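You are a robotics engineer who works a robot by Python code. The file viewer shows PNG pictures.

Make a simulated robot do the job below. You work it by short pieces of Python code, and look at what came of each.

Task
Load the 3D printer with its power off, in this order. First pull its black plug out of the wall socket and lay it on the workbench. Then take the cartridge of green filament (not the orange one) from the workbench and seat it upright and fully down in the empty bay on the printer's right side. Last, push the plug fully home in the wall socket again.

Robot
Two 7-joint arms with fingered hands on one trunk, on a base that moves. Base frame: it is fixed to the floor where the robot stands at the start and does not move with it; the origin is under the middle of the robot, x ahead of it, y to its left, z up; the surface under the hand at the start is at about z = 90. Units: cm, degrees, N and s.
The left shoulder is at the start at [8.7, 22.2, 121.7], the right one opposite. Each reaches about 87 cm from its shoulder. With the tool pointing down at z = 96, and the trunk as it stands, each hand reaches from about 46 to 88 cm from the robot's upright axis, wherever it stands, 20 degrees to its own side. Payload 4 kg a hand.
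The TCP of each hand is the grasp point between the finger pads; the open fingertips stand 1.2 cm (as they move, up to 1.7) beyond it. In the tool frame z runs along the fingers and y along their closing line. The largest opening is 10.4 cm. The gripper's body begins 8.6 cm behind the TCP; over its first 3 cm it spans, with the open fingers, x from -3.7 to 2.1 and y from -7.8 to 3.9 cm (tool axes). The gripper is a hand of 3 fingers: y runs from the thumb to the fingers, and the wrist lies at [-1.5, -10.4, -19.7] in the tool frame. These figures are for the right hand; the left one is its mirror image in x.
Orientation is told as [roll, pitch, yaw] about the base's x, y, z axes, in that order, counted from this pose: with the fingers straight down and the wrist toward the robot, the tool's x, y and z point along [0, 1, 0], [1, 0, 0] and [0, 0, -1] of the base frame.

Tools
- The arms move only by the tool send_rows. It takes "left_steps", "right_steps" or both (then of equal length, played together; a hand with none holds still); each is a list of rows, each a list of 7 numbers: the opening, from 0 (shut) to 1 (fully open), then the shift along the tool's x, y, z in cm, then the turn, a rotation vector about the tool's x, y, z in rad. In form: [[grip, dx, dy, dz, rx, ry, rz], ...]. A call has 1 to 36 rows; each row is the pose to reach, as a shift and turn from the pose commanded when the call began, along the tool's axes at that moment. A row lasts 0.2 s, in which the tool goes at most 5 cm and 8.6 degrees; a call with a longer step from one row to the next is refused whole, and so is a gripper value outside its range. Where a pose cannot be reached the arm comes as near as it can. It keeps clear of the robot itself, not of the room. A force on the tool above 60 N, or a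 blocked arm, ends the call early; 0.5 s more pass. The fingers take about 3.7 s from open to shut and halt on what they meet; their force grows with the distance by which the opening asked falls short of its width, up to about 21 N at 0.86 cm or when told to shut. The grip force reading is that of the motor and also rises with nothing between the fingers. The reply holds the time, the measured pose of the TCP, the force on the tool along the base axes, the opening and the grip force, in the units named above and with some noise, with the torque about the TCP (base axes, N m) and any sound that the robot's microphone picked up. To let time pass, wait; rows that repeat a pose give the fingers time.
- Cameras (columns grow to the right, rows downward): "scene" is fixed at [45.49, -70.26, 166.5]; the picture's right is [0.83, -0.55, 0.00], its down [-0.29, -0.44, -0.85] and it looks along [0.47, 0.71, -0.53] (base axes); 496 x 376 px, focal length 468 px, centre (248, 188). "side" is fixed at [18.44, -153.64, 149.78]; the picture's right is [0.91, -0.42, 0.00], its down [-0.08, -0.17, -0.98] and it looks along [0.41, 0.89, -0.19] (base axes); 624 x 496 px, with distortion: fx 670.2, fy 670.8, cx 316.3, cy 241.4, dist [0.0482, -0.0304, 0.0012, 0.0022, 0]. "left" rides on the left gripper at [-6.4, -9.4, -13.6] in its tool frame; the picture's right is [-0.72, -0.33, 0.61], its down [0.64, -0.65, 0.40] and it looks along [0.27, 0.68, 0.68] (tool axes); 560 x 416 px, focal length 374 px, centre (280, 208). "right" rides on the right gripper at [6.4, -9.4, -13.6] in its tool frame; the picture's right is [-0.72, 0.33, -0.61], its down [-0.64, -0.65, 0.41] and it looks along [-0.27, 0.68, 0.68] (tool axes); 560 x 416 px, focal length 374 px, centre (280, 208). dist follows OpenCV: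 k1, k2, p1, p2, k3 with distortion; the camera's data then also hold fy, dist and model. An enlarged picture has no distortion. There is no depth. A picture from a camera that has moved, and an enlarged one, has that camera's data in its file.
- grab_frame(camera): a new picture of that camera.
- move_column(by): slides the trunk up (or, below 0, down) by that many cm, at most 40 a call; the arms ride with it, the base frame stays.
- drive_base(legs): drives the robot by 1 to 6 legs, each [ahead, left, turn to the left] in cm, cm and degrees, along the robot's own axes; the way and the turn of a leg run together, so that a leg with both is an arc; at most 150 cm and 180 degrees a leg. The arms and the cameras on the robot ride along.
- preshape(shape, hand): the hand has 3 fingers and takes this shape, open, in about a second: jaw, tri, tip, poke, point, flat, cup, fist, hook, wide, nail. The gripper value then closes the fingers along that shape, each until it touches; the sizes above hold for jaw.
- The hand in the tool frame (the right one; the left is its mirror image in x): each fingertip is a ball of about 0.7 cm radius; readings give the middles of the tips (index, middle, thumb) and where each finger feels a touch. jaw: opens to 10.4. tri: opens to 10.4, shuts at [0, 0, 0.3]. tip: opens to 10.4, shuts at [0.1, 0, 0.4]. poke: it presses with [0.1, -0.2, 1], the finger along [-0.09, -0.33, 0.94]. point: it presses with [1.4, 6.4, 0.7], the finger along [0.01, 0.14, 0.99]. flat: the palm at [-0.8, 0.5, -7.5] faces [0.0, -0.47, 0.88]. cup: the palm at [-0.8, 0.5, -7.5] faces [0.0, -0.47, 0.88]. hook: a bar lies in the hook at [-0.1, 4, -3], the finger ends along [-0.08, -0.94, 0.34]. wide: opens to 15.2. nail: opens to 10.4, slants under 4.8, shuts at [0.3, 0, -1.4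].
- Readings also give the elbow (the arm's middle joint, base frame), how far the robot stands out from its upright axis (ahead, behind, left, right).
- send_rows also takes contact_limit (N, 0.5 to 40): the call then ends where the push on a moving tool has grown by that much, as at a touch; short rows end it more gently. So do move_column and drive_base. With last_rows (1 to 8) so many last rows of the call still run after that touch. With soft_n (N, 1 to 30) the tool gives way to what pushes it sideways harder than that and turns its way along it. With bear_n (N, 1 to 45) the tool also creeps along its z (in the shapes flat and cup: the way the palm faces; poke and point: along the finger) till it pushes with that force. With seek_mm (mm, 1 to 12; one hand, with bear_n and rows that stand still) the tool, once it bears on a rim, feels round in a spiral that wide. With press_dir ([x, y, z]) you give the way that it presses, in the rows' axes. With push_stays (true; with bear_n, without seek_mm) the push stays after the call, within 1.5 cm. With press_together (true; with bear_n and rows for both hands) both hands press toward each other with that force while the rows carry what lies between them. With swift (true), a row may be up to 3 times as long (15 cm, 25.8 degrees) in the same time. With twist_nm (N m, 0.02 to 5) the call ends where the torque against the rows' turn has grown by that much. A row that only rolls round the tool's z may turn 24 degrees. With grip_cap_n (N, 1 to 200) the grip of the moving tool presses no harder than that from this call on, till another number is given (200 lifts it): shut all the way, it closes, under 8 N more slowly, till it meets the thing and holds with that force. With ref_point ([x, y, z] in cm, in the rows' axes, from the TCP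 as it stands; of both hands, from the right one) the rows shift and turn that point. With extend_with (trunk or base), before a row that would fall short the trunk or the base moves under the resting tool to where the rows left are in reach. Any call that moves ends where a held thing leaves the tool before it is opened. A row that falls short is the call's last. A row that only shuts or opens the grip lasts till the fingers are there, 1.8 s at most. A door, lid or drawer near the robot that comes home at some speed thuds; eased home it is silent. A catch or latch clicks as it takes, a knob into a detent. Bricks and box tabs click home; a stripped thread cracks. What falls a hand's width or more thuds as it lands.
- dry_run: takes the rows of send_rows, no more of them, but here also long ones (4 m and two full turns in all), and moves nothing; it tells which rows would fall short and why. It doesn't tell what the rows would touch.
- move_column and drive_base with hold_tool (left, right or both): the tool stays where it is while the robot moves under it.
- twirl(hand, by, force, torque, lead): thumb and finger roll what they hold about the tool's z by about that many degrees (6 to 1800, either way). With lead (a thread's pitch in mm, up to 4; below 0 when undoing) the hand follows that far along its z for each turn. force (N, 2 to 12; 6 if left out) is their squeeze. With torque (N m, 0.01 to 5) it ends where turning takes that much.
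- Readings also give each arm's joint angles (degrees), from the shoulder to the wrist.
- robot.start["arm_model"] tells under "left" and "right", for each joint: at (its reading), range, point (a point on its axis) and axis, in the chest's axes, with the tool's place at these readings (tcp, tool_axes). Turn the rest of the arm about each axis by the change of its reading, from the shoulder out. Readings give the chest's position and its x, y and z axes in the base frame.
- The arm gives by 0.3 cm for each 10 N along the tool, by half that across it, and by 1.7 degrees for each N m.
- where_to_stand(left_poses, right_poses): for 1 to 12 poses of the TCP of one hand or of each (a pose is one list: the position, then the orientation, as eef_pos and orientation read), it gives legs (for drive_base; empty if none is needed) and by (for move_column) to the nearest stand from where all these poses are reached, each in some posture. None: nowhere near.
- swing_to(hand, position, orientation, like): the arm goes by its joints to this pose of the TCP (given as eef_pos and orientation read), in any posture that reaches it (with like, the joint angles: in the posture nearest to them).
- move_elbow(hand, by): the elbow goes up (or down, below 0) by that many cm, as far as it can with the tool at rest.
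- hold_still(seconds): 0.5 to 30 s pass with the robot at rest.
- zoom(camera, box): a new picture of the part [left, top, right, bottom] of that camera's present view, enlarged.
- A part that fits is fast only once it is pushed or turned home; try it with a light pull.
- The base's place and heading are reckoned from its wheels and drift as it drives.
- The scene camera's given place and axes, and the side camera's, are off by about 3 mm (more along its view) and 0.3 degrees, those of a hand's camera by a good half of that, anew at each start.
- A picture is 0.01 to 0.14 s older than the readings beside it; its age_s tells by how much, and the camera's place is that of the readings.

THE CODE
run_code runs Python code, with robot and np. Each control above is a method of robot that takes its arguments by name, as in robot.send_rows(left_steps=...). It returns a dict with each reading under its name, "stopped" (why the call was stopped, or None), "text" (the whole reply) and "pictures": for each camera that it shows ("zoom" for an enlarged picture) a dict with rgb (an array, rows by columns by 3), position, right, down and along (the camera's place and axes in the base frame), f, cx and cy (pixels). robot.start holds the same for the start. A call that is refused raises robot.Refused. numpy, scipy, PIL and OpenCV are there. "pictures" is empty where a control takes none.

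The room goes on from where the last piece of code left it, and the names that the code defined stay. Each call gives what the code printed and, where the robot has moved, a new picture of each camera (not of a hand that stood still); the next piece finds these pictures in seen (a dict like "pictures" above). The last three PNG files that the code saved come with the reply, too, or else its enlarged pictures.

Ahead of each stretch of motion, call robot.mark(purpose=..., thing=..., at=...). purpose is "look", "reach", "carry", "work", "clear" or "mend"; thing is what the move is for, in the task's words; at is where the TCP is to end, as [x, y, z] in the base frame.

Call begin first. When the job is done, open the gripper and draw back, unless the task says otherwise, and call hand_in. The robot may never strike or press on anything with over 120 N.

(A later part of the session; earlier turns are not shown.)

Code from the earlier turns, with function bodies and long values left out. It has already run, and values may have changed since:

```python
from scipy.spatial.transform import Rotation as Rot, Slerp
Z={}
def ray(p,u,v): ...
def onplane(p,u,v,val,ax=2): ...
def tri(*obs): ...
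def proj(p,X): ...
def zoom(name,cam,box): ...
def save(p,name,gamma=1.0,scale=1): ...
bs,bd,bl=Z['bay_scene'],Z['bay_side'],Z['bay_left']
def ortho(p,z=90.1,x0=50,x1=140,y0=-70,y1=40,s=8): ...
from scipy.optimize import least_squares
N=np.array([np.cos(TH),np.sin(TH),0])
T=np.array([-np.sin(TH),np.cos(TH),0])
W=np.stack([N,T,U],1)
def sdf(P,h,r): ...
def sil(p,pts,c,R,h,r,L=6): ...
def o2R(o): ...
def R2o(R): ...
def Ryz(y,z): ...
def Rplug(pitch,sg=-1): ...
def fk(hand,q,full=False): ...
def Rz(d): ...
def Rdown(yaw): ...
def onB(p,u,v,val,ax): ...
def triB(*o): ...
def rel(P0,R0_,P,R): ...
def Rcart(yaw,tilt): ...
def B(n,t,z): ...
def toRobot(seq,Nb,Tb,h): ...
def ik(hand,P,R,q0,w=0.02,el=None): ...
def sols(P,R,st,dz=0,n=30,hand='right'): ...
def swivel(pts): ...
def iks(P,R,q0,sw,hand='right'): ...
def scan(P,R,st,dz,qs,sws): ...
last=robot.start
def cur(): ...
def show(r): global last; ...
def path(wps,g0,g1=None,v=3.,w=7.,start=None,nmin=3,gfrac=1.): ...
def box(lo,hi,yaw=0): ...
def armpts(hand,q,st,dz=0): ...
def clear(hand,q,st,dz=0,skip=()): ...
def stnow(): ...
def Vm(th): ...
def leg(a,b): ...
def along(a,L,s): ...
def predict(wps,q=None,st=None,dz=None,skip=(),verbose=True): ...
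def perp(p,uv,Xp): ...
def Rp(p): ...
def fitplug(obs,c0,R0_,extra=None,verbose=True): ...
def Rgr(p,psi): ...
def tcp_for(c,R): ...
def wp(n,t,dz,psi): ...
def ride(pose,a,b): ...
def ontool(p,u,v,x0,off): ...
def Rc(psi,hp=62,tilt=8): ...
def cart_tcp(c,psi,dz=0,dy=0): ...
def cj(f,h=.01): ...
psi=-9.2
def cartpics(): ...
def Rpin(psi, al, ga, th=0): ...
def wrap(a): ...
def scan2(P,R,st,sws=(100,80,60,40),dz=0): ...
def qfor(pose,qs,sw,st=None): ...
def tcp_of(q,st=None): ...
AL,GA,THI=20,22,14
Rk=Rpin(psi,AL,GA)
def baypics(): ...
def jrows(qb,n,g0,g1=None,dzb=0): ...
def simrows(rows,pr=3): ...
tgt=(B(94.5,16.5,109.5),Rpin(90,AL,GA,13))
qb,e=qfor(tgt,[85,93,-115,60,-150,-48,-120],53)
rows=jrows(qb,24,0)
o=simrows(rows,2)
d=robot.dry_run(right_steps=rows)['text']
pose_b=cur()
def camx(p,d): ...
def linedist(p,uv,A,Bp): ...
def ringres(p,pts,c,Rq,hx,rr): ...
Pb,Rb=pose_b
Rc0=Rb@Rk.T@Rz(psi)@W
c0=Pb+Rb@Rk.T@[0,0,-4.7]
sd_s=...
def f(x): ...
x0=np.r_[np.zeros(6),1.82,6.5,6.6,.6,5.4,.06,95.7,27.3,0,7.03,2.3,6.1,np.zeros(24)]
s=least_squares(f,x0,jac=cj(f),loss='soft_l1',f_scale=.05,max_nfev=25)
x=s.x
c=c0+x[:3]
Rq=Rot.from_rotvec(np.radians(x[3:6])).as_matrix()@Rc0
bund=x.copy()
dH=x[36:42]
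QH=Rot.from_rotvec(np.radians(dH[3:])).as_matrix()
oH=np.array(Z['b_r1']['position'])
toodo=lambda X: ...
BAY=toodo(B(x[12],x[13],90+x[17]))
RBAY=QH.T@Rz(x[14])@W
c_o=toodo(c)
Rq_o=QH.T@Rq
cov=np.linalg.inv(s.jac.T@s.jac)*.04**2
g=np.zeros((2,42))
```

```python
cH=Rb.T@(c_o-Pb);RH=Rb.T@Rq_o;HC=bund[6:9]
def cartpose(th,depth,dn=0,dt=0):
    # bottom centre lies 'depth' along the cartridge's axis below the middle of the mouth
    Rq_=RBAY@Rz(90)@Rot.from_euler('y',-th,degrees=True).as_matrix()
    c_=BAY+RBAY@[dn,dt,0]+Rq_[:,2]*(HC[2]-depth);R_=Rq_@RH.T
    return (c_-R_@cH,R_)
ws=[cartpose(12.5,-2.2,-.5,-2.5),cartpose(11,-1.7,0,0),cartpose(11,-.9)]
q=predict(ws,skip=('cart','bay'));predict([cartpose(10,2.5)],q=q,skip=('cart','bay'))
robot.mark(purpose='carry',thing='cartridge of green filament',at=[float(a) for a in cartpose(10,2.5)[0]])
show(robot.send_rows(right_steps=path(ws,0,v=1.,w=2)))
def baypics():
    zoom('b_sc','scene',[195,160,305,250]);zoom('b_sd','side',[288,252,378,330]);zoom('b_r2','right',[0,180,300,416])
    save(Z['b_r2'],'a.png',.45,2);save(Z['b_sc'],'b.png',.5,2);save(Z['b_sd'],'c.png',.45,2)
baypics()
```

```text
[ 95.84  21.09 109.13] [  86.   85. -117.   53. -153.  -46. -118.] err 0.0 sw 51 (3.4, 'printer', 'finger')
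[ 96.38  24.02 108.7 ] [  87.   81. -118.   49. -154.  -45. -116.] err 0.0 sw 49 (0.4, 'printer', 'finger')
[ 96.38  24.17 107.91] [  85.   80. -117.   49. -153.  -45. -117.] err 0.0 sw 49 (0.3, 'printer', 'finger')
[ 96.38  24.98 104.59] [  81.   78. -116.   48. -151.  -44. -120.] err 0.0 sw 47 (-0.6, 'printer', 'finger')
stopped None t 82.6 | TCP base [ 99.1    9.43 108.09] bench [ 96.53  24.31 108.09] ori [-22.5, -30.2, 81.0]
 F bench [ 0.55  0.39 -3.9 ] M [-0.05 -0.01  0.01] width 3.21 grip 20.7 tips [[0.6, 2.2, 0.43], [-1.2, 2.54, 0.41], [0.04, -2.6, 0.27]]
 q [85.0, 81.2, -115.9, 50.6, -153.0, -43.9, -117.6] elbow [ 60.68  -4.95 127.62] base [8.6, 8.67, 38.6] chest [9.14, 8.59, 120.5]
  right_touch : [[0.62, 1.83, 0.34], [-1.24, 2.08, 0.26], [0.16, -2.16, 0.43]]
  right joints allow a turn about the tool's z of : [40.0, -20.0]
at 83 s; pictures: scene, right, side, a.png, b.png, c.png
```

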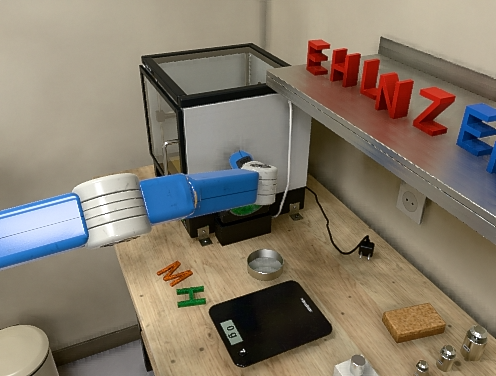

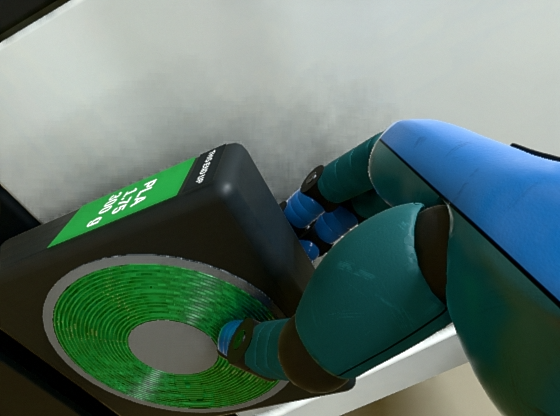

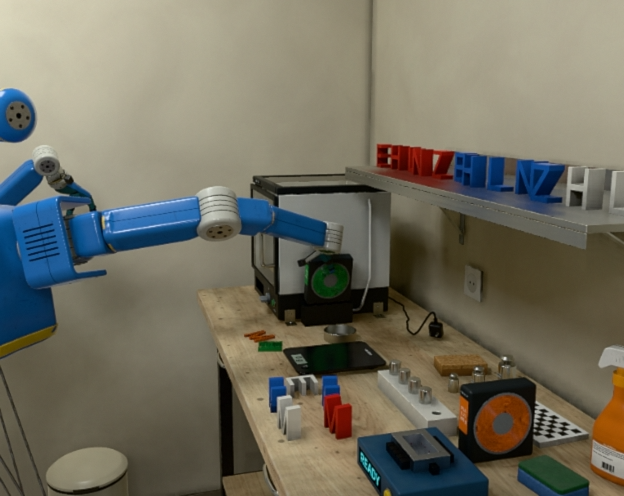

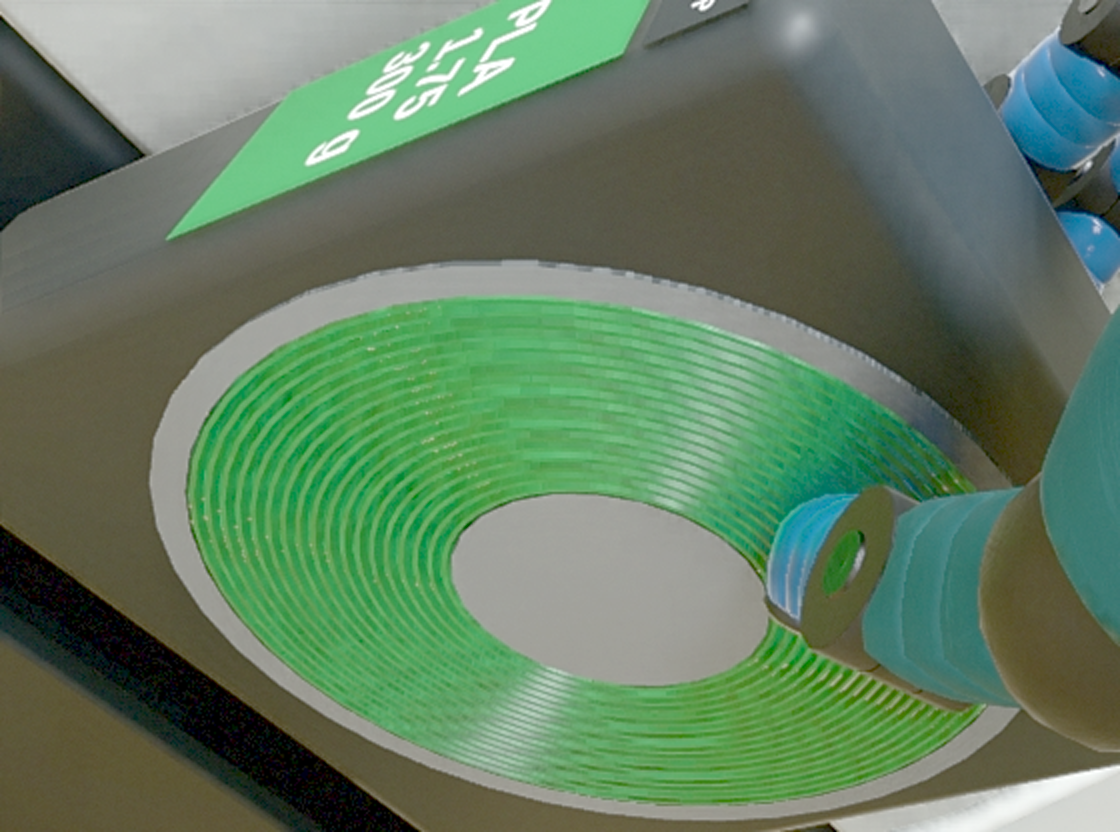

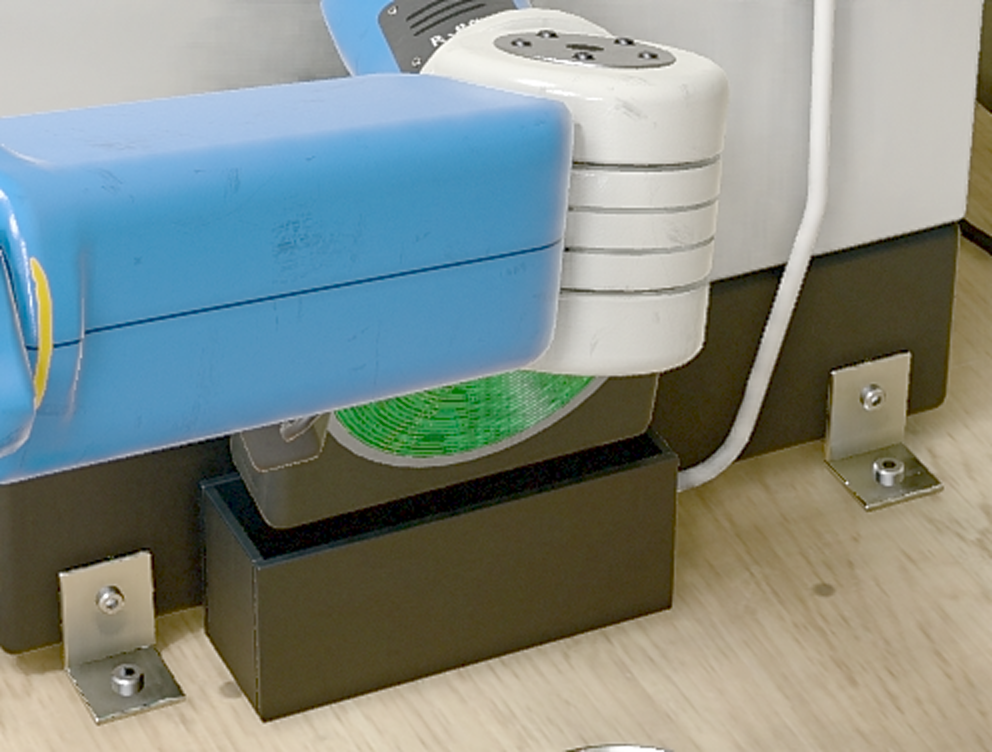

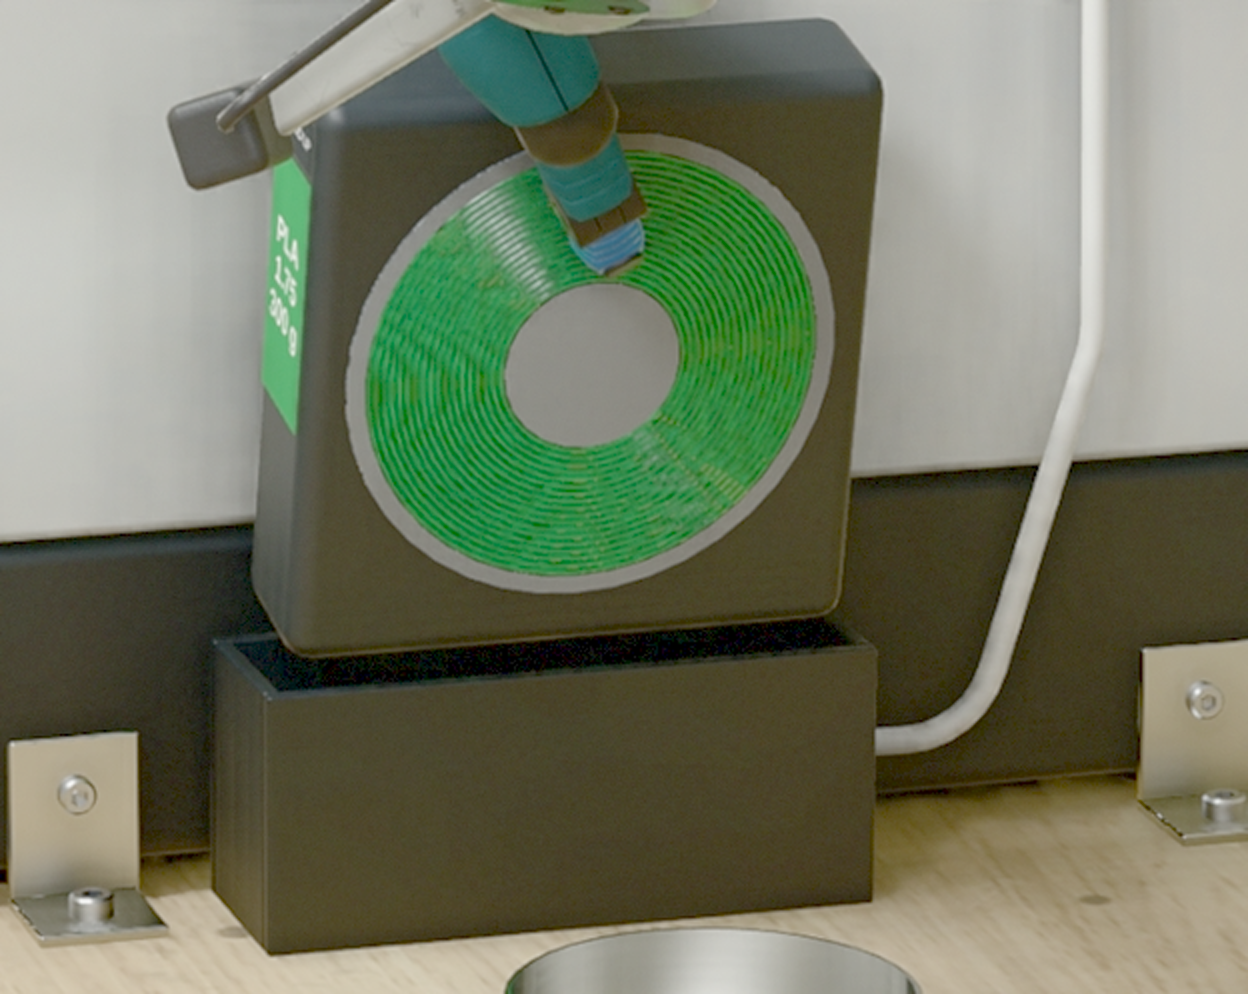

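```python
x=bund;P,R=cur()
sdn,scn,r2=camx(Z['b_sd'],x[18:24]),camx(Z['b_sc'],x[24:30]),camx(Z['b_r2'],x[36:42])
BT=B(x[12],x[13],90+x[17]);RBT=Rz(x[14])@W
c1=oH+dH[:3]+QH@(P+R@cH-oH);R1=QH@R@RH
def f(y):
    c=c1+y[:3];Rq=Rot.from_rotvec(np.radians(y[3:6])).as_matrix()@R1;rr=camx(r2,np.r_[y[6:9],0,0,0])
    return np.r_[sil(sdn,np.array([(600,36),(820,18),(838,25),(876,72),(884,100),(862,370),(840,600),(825,614),(560,637),(310,657),(290,650),(255,592),(251,570)])/2,c,Rq,HC,x[9],12),
      ringres(sdn,[(346,405),(375,280),(450,190),(660,134),(770,180),(834,320),(790,465),(690,558),(560,593),(430,555)],c,Rq,HC[0]+x[11],x[10]),
      sil(scn,np.array([(231,450),(250,495),(272,526),(290,528),(470,481),(640,436),(652,423),(658,380)])/2,c,Rq,HC,x[9],12),
      sil(rr,np.array([(20,213),(270,105),(935,5),(1105,310),(0,523),(415,829),(835,825),(1115,768)])/2,c,Rq,HC,x[9],12),
      ringres(rr,[(150,480),(200,355),(350,278),(520,262),(700,287),(900,380),(200,615),(330,728),(500,792),(720,818),(920,785)],c,Rq,HC[0]+x[11],x[10]),
      linedist(rr,(0,630),BT+RBT@[-7,-x[16],0],BT+RBT@[7,-x[16],0]),linedist(rr,(300,825),BT+RBT@[-7,-x[16],0],BT+RBT@[7,-x[16],0]),y[6:9]*.2]
s=least_squares(f,np.zeros(9),jac=cj(f),loss='soft_l1',f_scale=.05);y=s.x;print(y,np.abs(s.fun).max())
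c=c1+y[:3];Rq=Rot.from_rotvec(np.radians(y[3:6])).as_matrix()@R1
print((c+np.array([[a,b,-1] for a in(-1,1) for b in(-1,1)])*HC@Rq.T-BT)@RBT)
```

```text
[-0.17 -0.18 -0.14 -0.51  0.5   0.03 -0.16 -0.14  0.02] 0.1563920770942758
[[ 6.55 -2.04  0.55]
 [-6.53 -2.05  0.58]
 [ 6.55  1.6   1.24]
 [-6.53  1.59  1.28]]
at 83 s; pictures: none, as the robot has not moved
```

```python
ws2=[cartpose(11,0,0,.08),cartpose(10.5,1.3,0,.03),cartpose(9.3,2.9,0,-.1)]
show(robot.send_rows(right_steps=path(ws2,0,v=.4,w=1,start=ws[-1]),contact_limit=5))
baypics()
```

```text
stopped stopped in row 8 (right hand): the force on the tool changed by as much as was asked; the commanded pose now lies on the row's line, as far along as the tool got t 84.6 | TCP base [ 99.09   9.78 106.82] bench [ 96.47  24.66 106.82] ori [-22.1, -29.8, 80.8]
 F bench [ 0.8  -0.59 -2.9 ] M [-0.07 -0.   -0.01] width 3.2 grip 21.3 tips [[0.69, 2.16, 0.37], [-1.2, 2.54, 0.41], [0.04, -2.6, 0.27]]
 q [83.5, 80.0, -115.4, 49.9, -152.5, -43.6, -118.1] elbow [ 61.2   -4.29 127.29] base [8.59, 8.66, 38.6] chest [9.09, 8.59, 120.5]
  right_touch : [[0.6, 1.85, 0.32], [-1.24, 2.07, 0.3], [-0.01, -2.05, 0.42]]
  right joints allow a turn about the tool's z of : [40.0, -20.0]
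  stopped in row 8 (right hand) : the force on the tool changed by as much as was asked; the commanded pose now lies on the row's line, as far along as the tool got
at 85 s; pictures: scene, right, side, a.png, b.png, c.png
```

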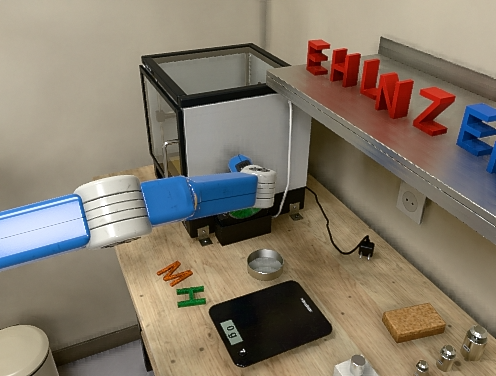

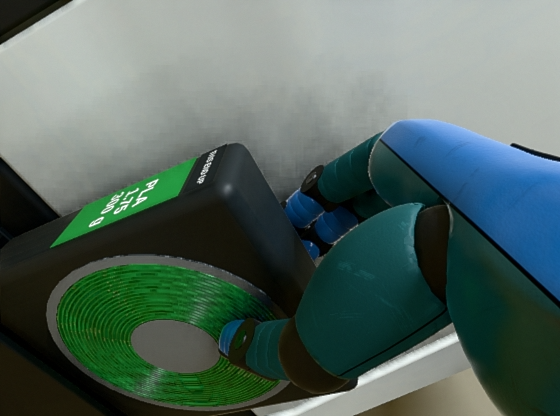

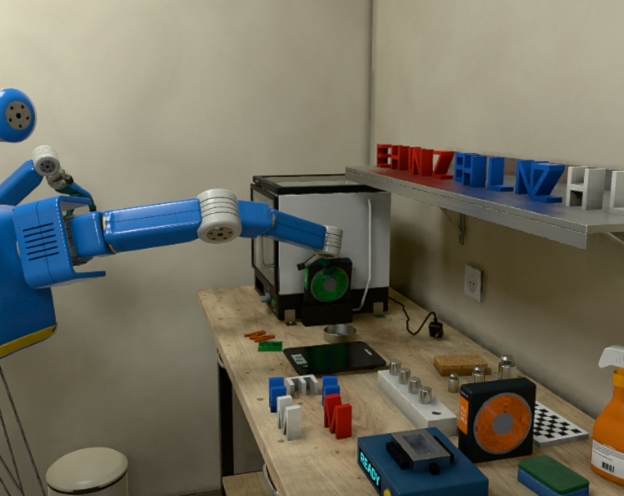

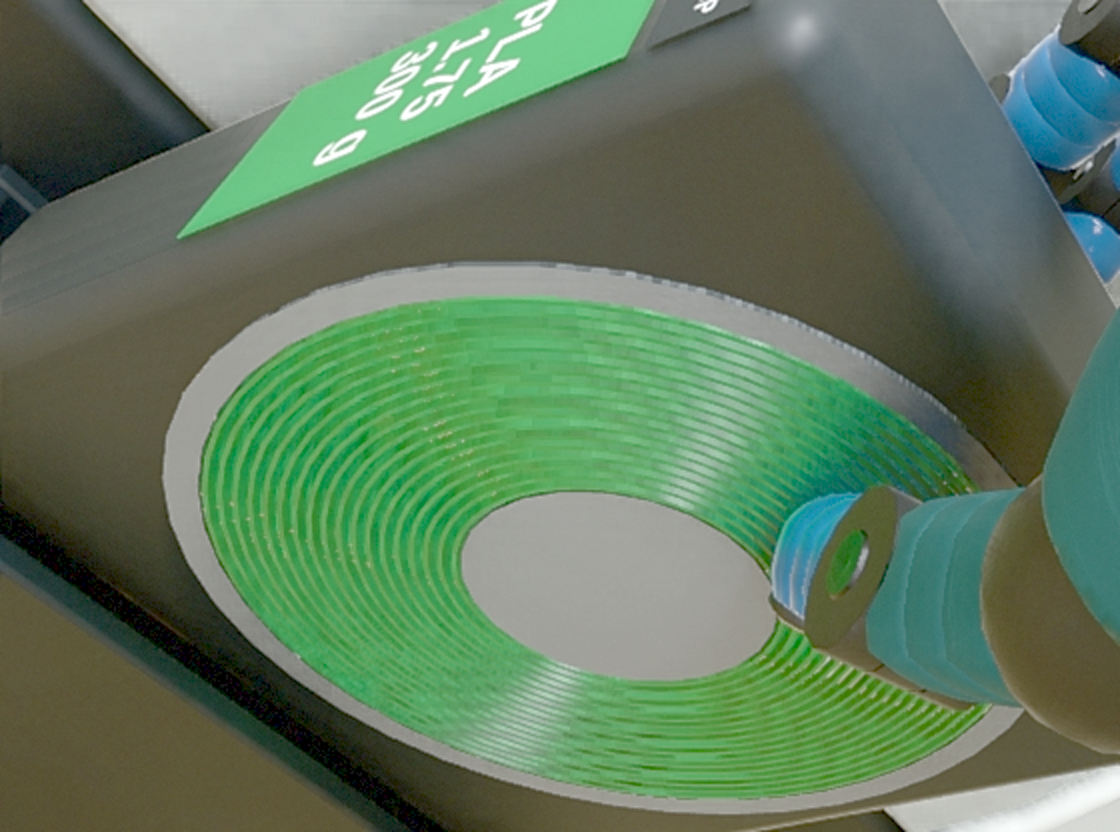

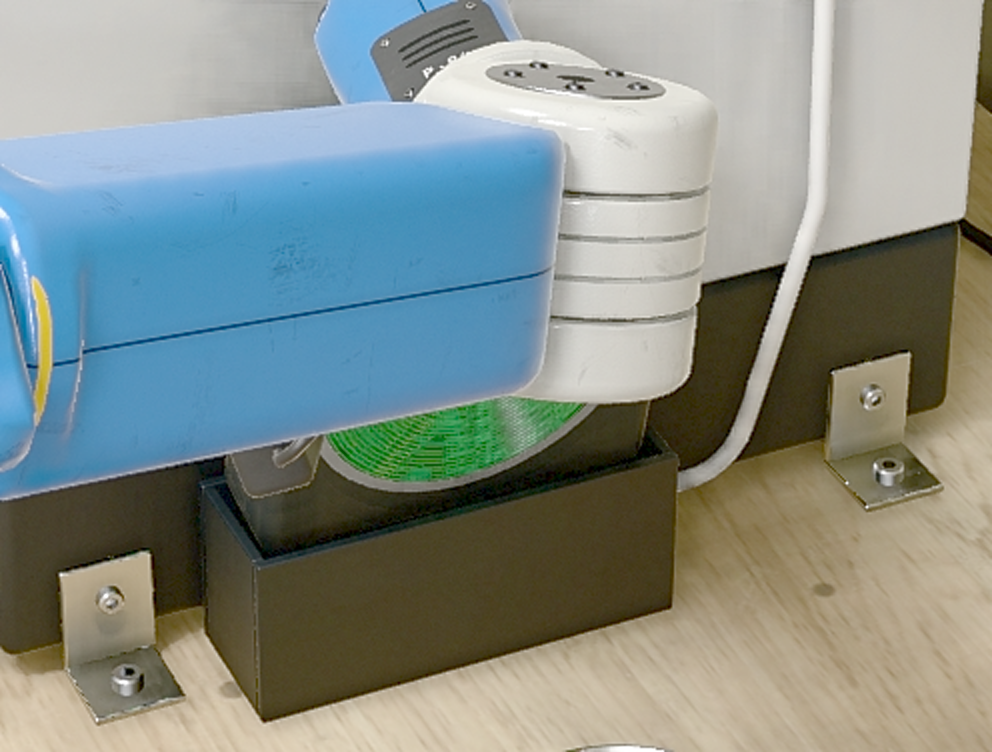

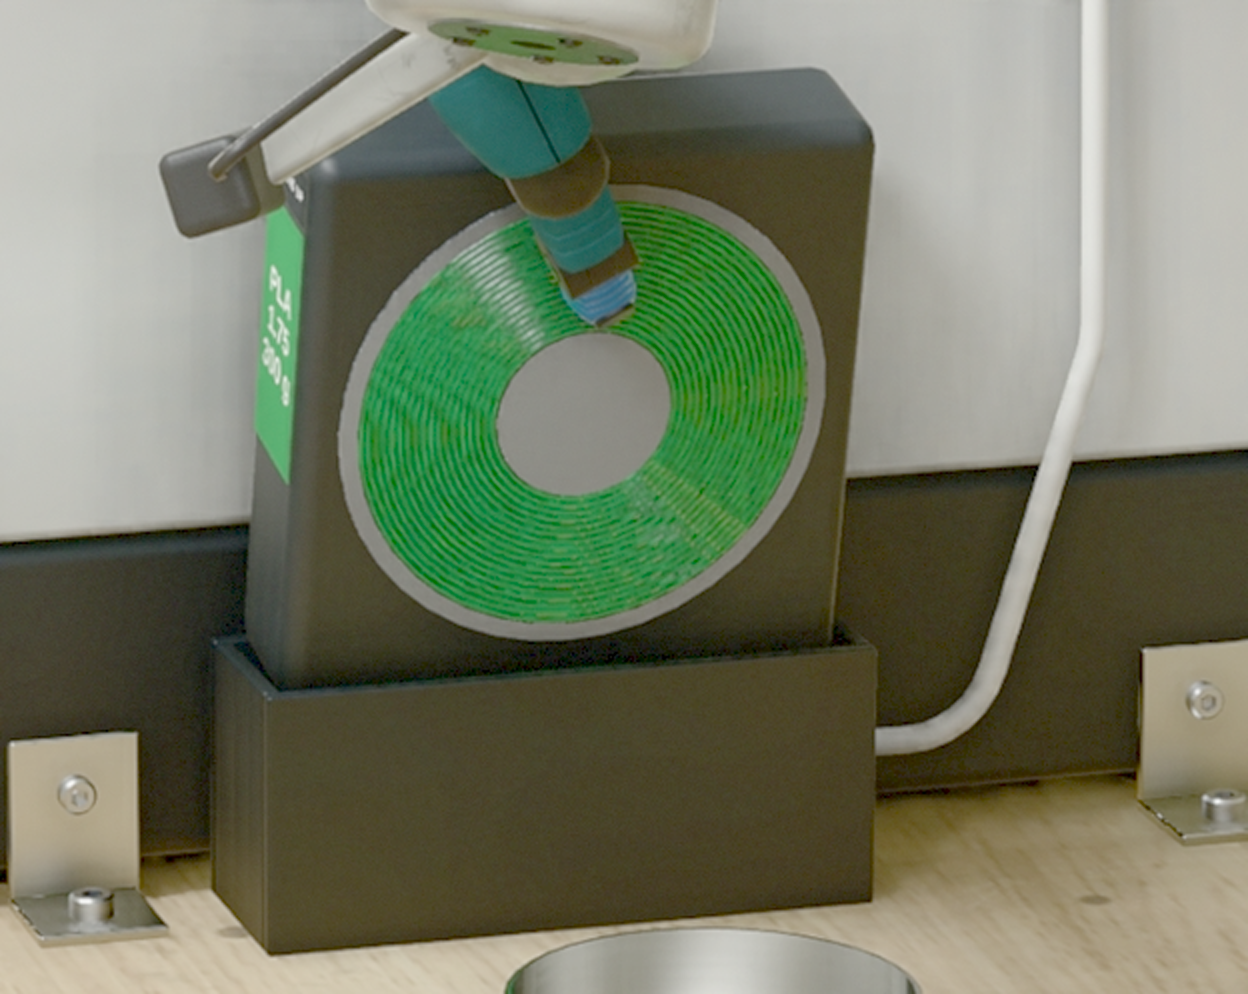

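```python
ws2=[cartpose(9.5,.1,0,-.22),cartpose(9.5,.7,0,-.25),cartpose(9.3,1.5,0,-.25),cartpose(9,2.9,0,-.3)]
for w in ws2: print(w[0]@W)
P,R=cur()
show(robot.send_rows(right_steps=path(ws2,0,v=.35,w=.7,start=(P-B(.05,.08,.1),R)),contact_limit=6))
baypics()
```

```text
[ 96.38  24.43 106.97]
[ 96.38  24.5  106.37]
[ 96.38  24.67 105.59]
[ 96.37  24.89 104.21]
stopped stopped in row 14 (right hand): the force on the tool changed by as much as was asked; the commanded pose now lies on the row's line, as far along as the tool got t 87.8 | TCP base [ 99.02  10.17 104.64] bench [ 96.34  25.03 104.64] ori [-22.0, -27.3, 80.8]
 F bench [ 0.34  3.09 -3.3 ] M [-0.19  0.    0.  ] width 3.22 grip 20.9 tips [[0.67, 2.28, 0.43], [-1.06, 2.63, 0.45], [0.01, -2.51, 0.31]]
 q [84.3, 77.9, -119.8, 49.4, -149.7, -43.1, -119.9] elbow [ 61.14  -3.22 127.16] base [8.59, 8.67, 38.6] chest [9.06, 8.76, 120.5]
  right_touch : [[0.56, 1.86, 0.33], [-1.24, 2.08, 0.25], [0.08, -2.17, 0.38]]
  right joints allow a turn about the tool's z of : [30.0, -20.0]
  stopped in row 14 (right hand) : the force on the tool changed by as much as was asked; the commanded pose now lies on the row's line, as far along as the tool got
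at 88 s; pictures: scene, right, side, a.png, b.png, c.png
```

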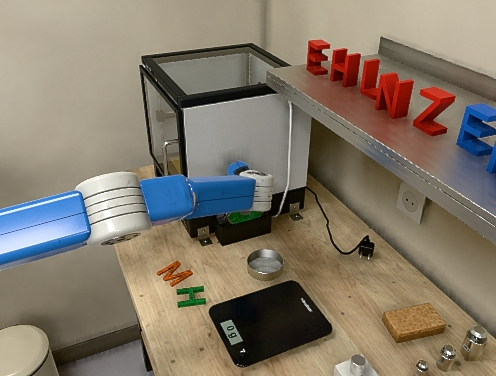

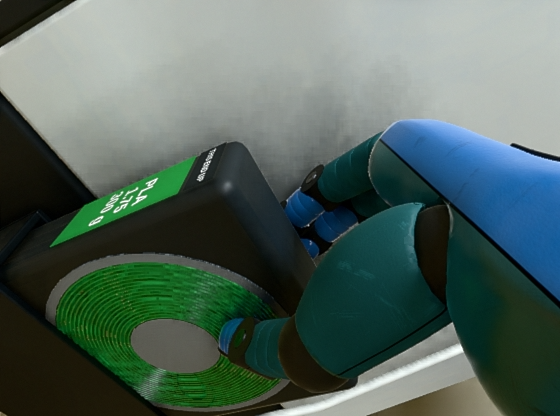

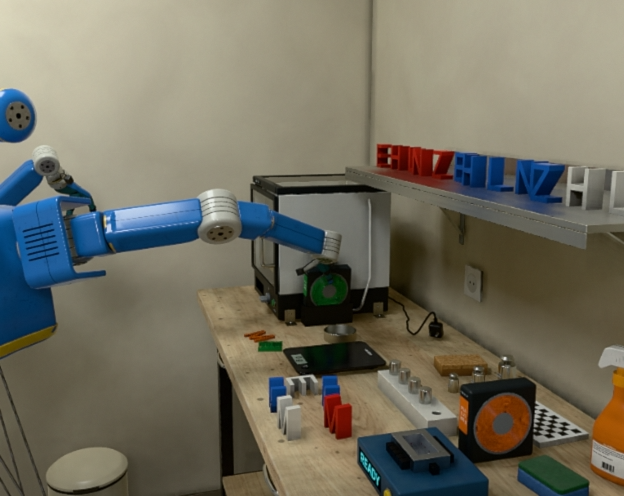

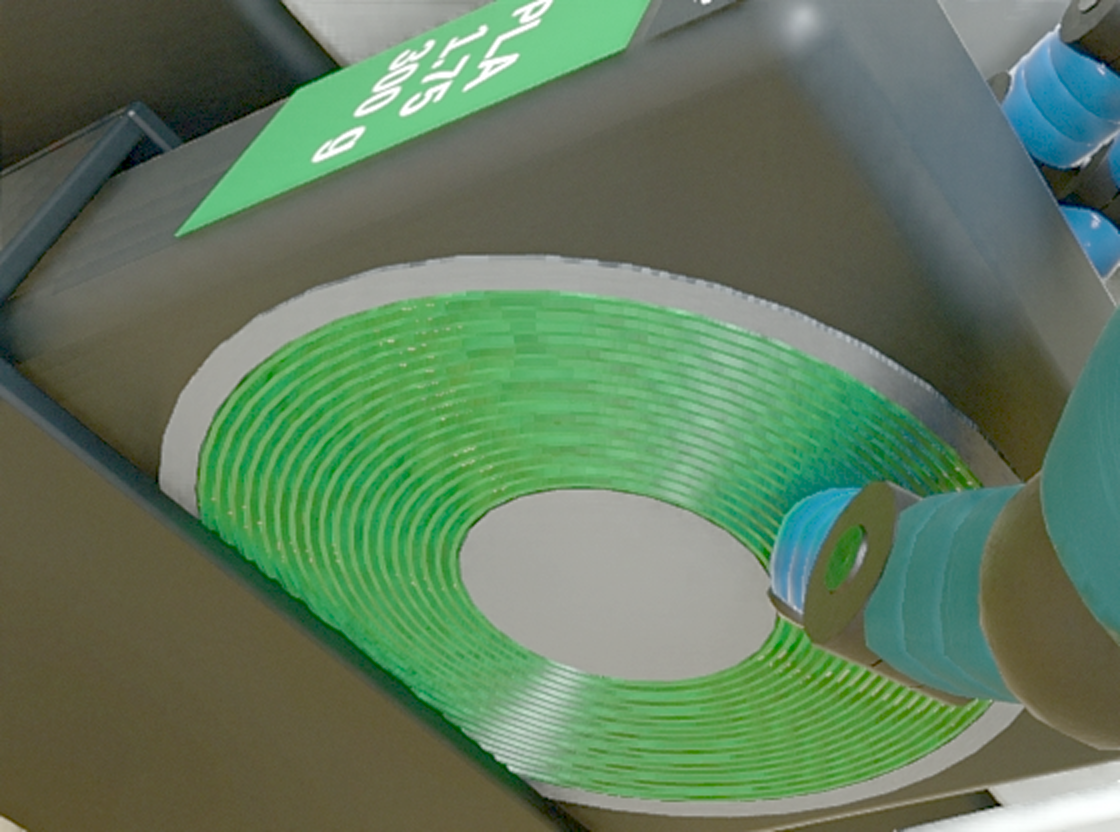

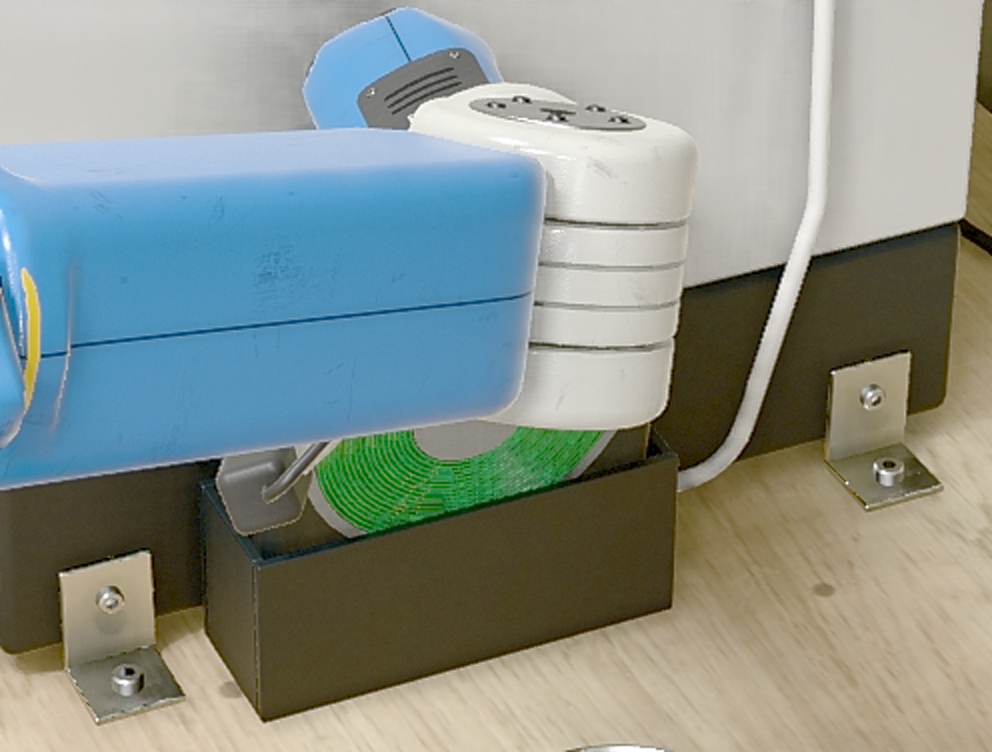

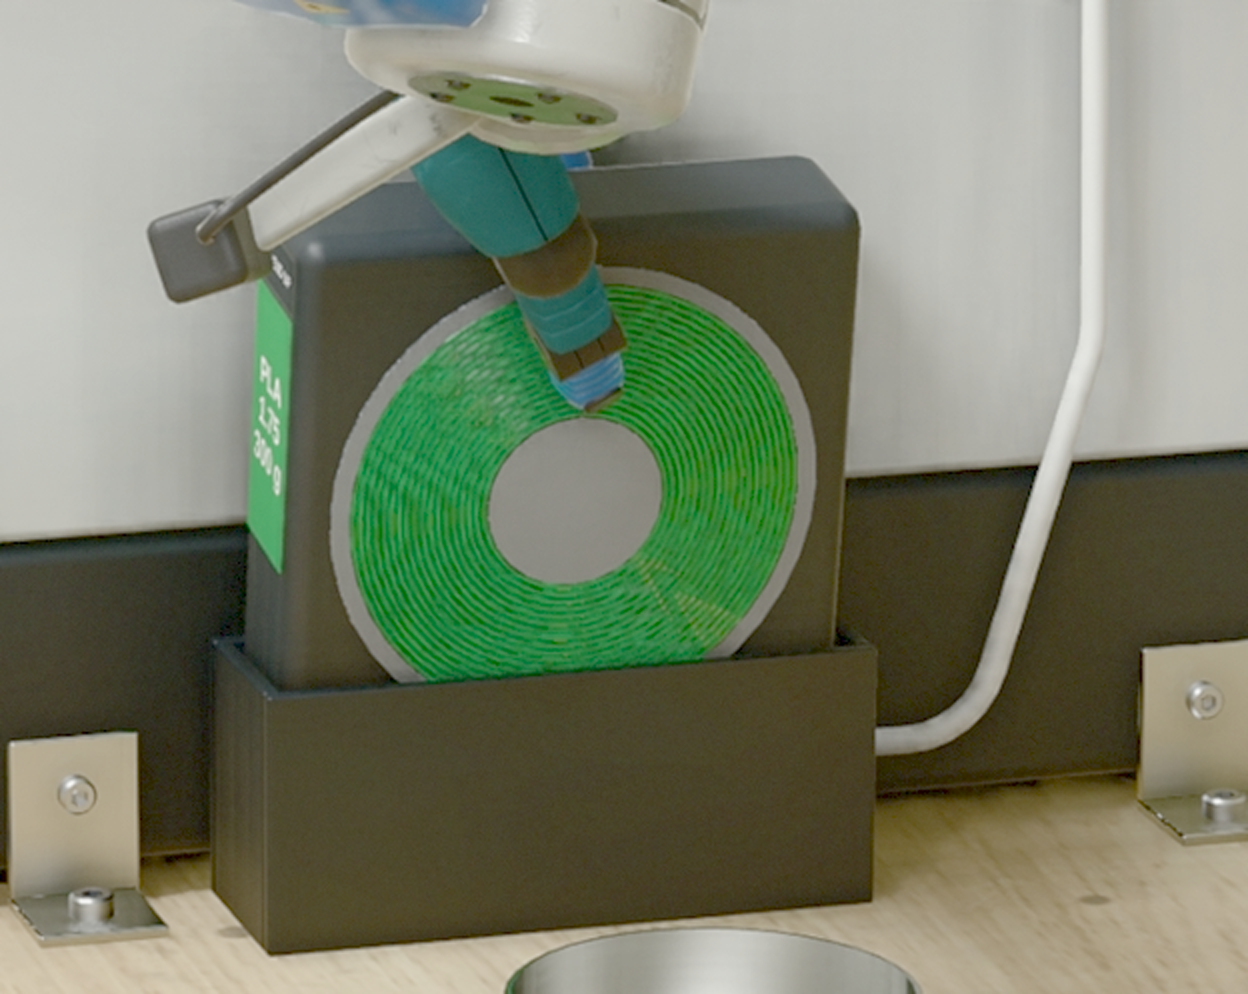

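```python
P,R=cur()
def tilt(R_,a): return Rot.from_rotvec(np.radians(a)*N).as_matrix()@R_
ws3=[(P+B(0,.25,-.2),tilt(R,-1.6)),(P+B(0,.5,-1.1),tilt(R,-3.2)),(P+B(0,.7,-2.2),tilt(R,-4.4)),(P+B(0,.8,-3.2),tilt(R,-5))]
show(robot.send_rows(right_steps=path(ws3,0,v=.3,w=.5),contact_limit=6))
baypics()
```

```text
stopped stopped in row 9 (right hand): the force on the tool changed by as much as was asked; the commanded pose now lies on the row's line, as far along as the tool got t 90.1 | TCP base [ 98.96  10.42 104.34] bench [ 96.25  25.27 104.34] ori [-22.3, -25.2, 80.9]
 F bench [ 1.47  0.33 -0.3 ] M [-0.02 -0.    0.03] width 3.2 grip 21.0 tips [[0.66, 2.22, 0.39], [-1.12, 2.49, 0.42], [0.01, -2.51, 0.31]]
 q [85.5, 77.1, -121.3, 49.4, -151.7, -41.9, -118.6] elbow [ 61.13  -2.86 127.47] base [8.59, 8.66, 38.6] chest [9.04, 8.52, 120.59]
  right_touch : [[0.61, 1.86, 0.36], [-1.15, 2.1, 0.24], [0.12, -2.11, 0.43]]
  right joints allow a turn about the tool's z of : [30.0, -20.0]
  stopped in row 9 (right hand) : the force on the tool changed by as much as was asked; the commanded pose now lies on the row's line, as far along as the tool got
at 90 s; pictures: scene, right, side, a.png, b.png, c.png
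```

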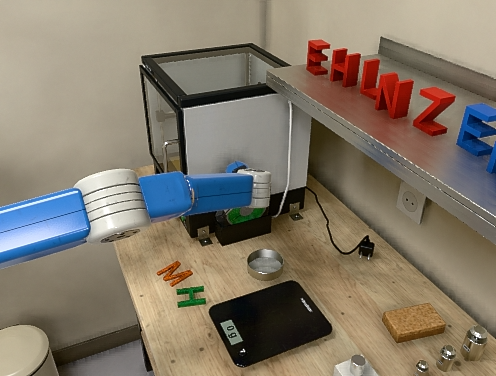

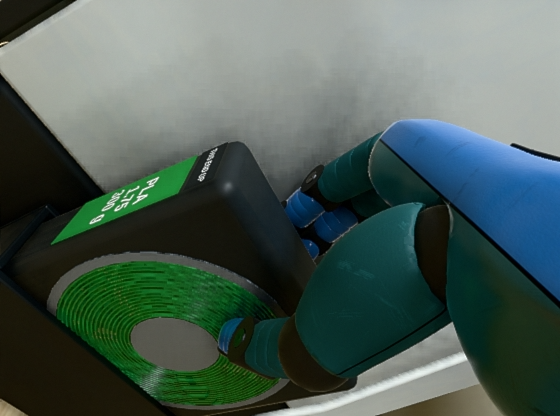

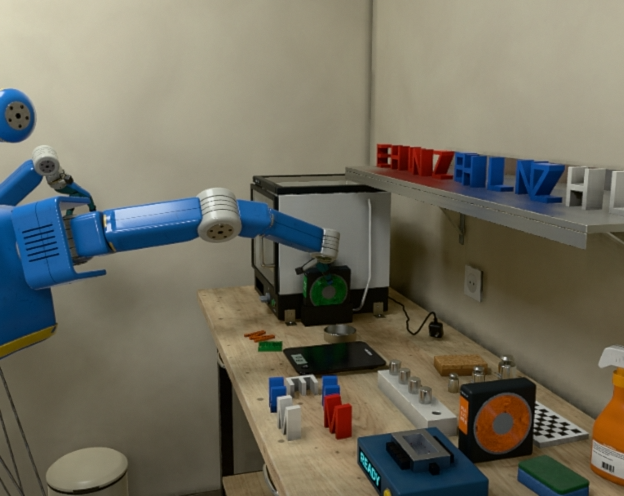

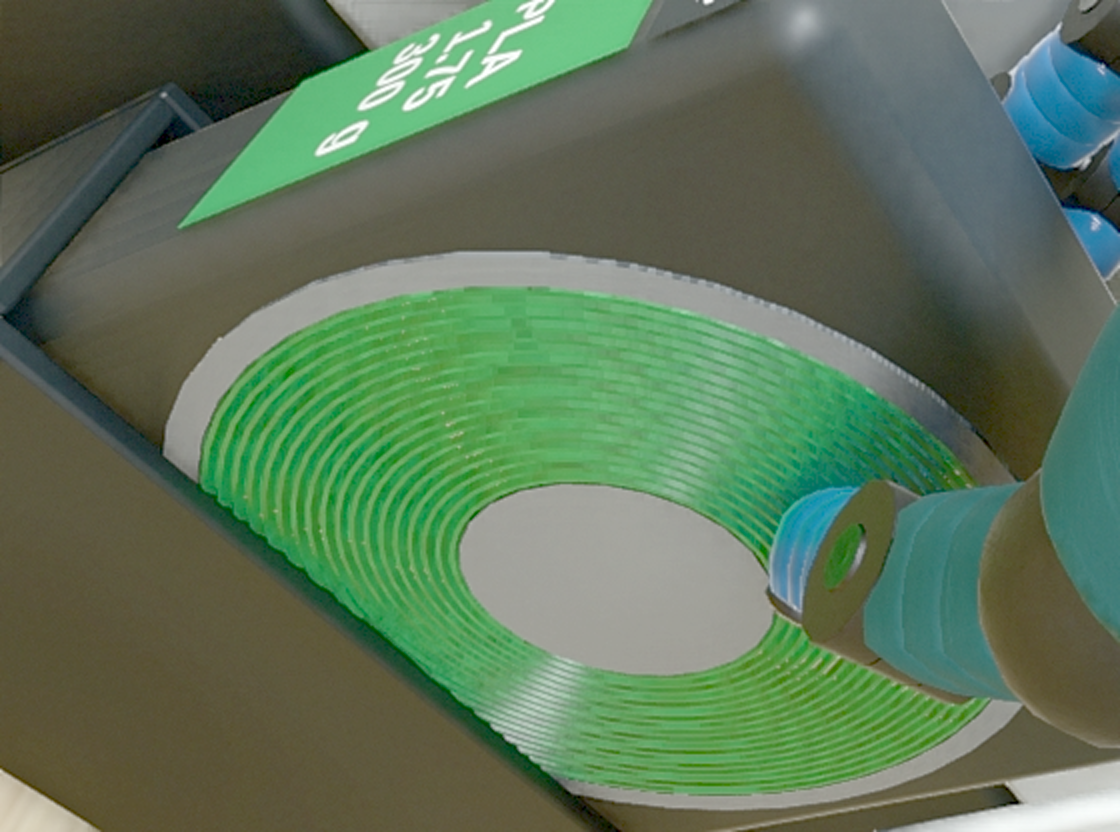

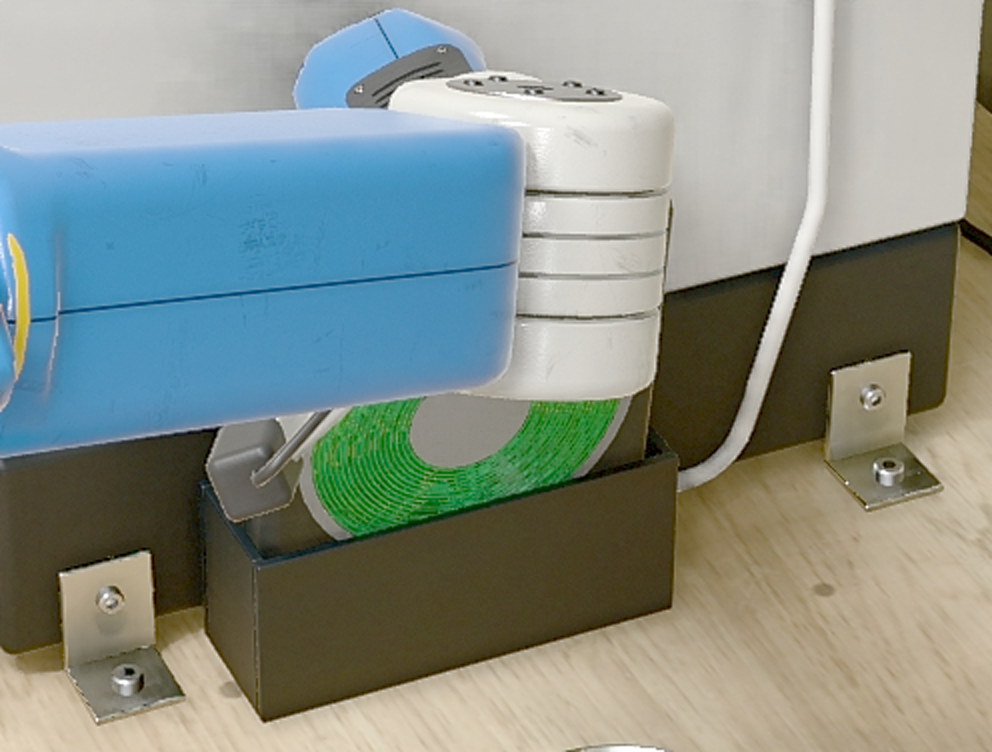

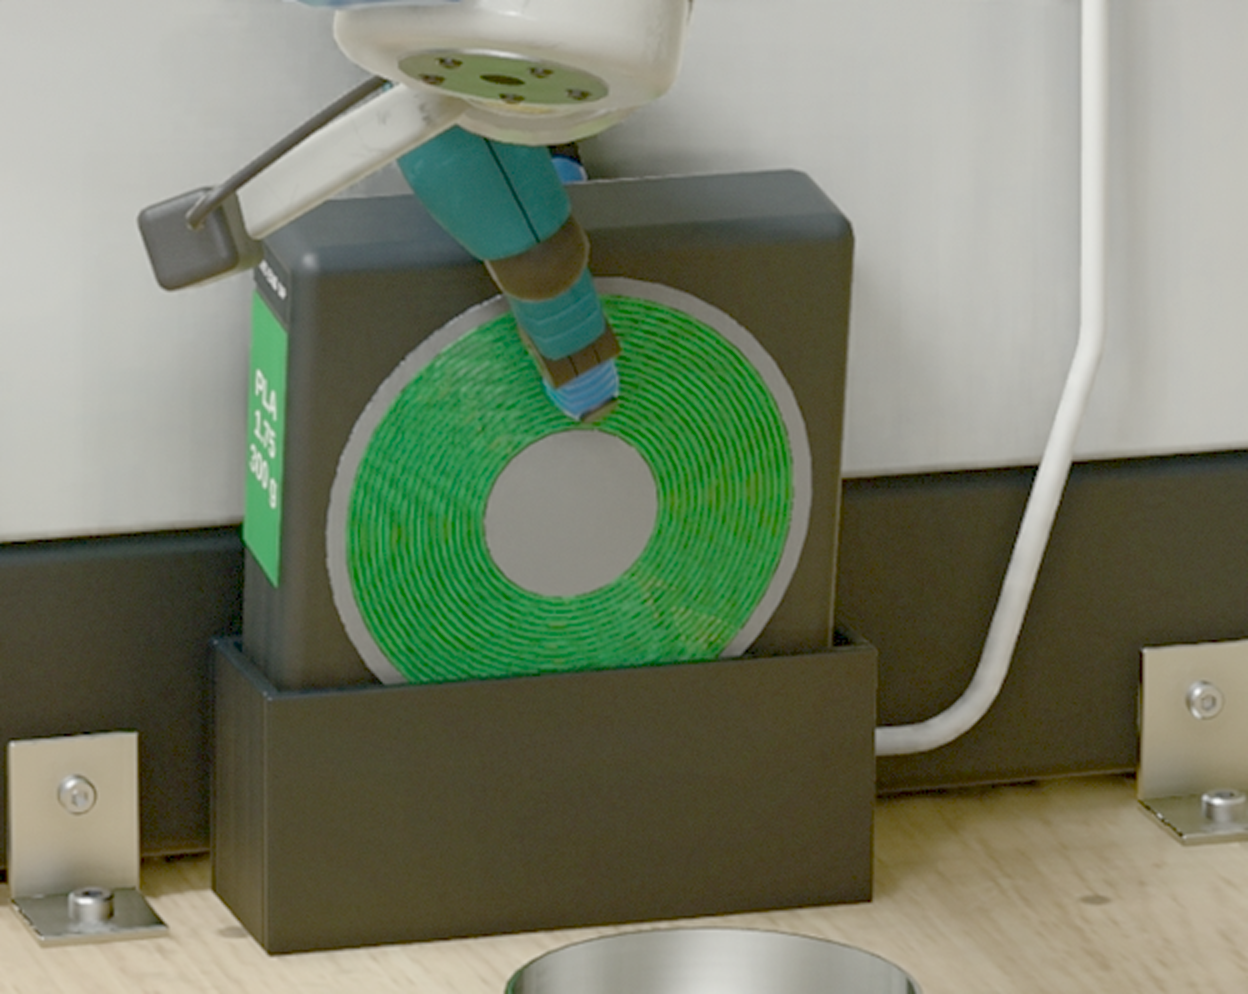

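```python
P,R=cur()
robot.mark(purpose='clear',thing='cartridge of green filament',at=[float(a) for a in P+B(0,-1,3)])
spec=[(3.7,-.08,0,2),(4.0,-.14,0,4),(4.4,-.2,.05,7),(4.8,-.25,.3,9),(5.1,-.33,.8,10),(5.3,-.45,1.5,10),(5.4,-.7,2.3,10),(5.4,-1.,2.9,10),(5.4,-1.1,3.1,10)]
show(robot.send_rows(right_steps=[[w_/15.2]+rel(P,R,P+B(0,t_,z_),tilt(R,a_)) for w_,t_,z_,a_ in spec]))
baypics()
```

```text
stopped None t 92.3 | TCP base [ 98.72   9.49 107.4 ] bench [ 96.15  24.31 107.4 ] ori [-22.1, -34.4, 80.9]
 F bench [0.37 0.26 0.1 ] M [ 0.    0.   -0.02] width 5.39 grip 0.1 tips [[0.54, 3.36, 0.27], [-1.09, 3.43, 0.42], [0.08, -3.46, 0.28]]
 q [81.8, 80.9, -114.8, 50.3, -145.5, -45.8, -122.7] elbow [ 60.76  -4.78 126.86] base [8.59, 8.67, 38.6] chest [9.01, 8.55, 120.59]
  right joints allow a turn about the tool's z of : [40.0, -20.0]
at 92 s; pictures: scene, right, side, a.png, b.png, c.png
```

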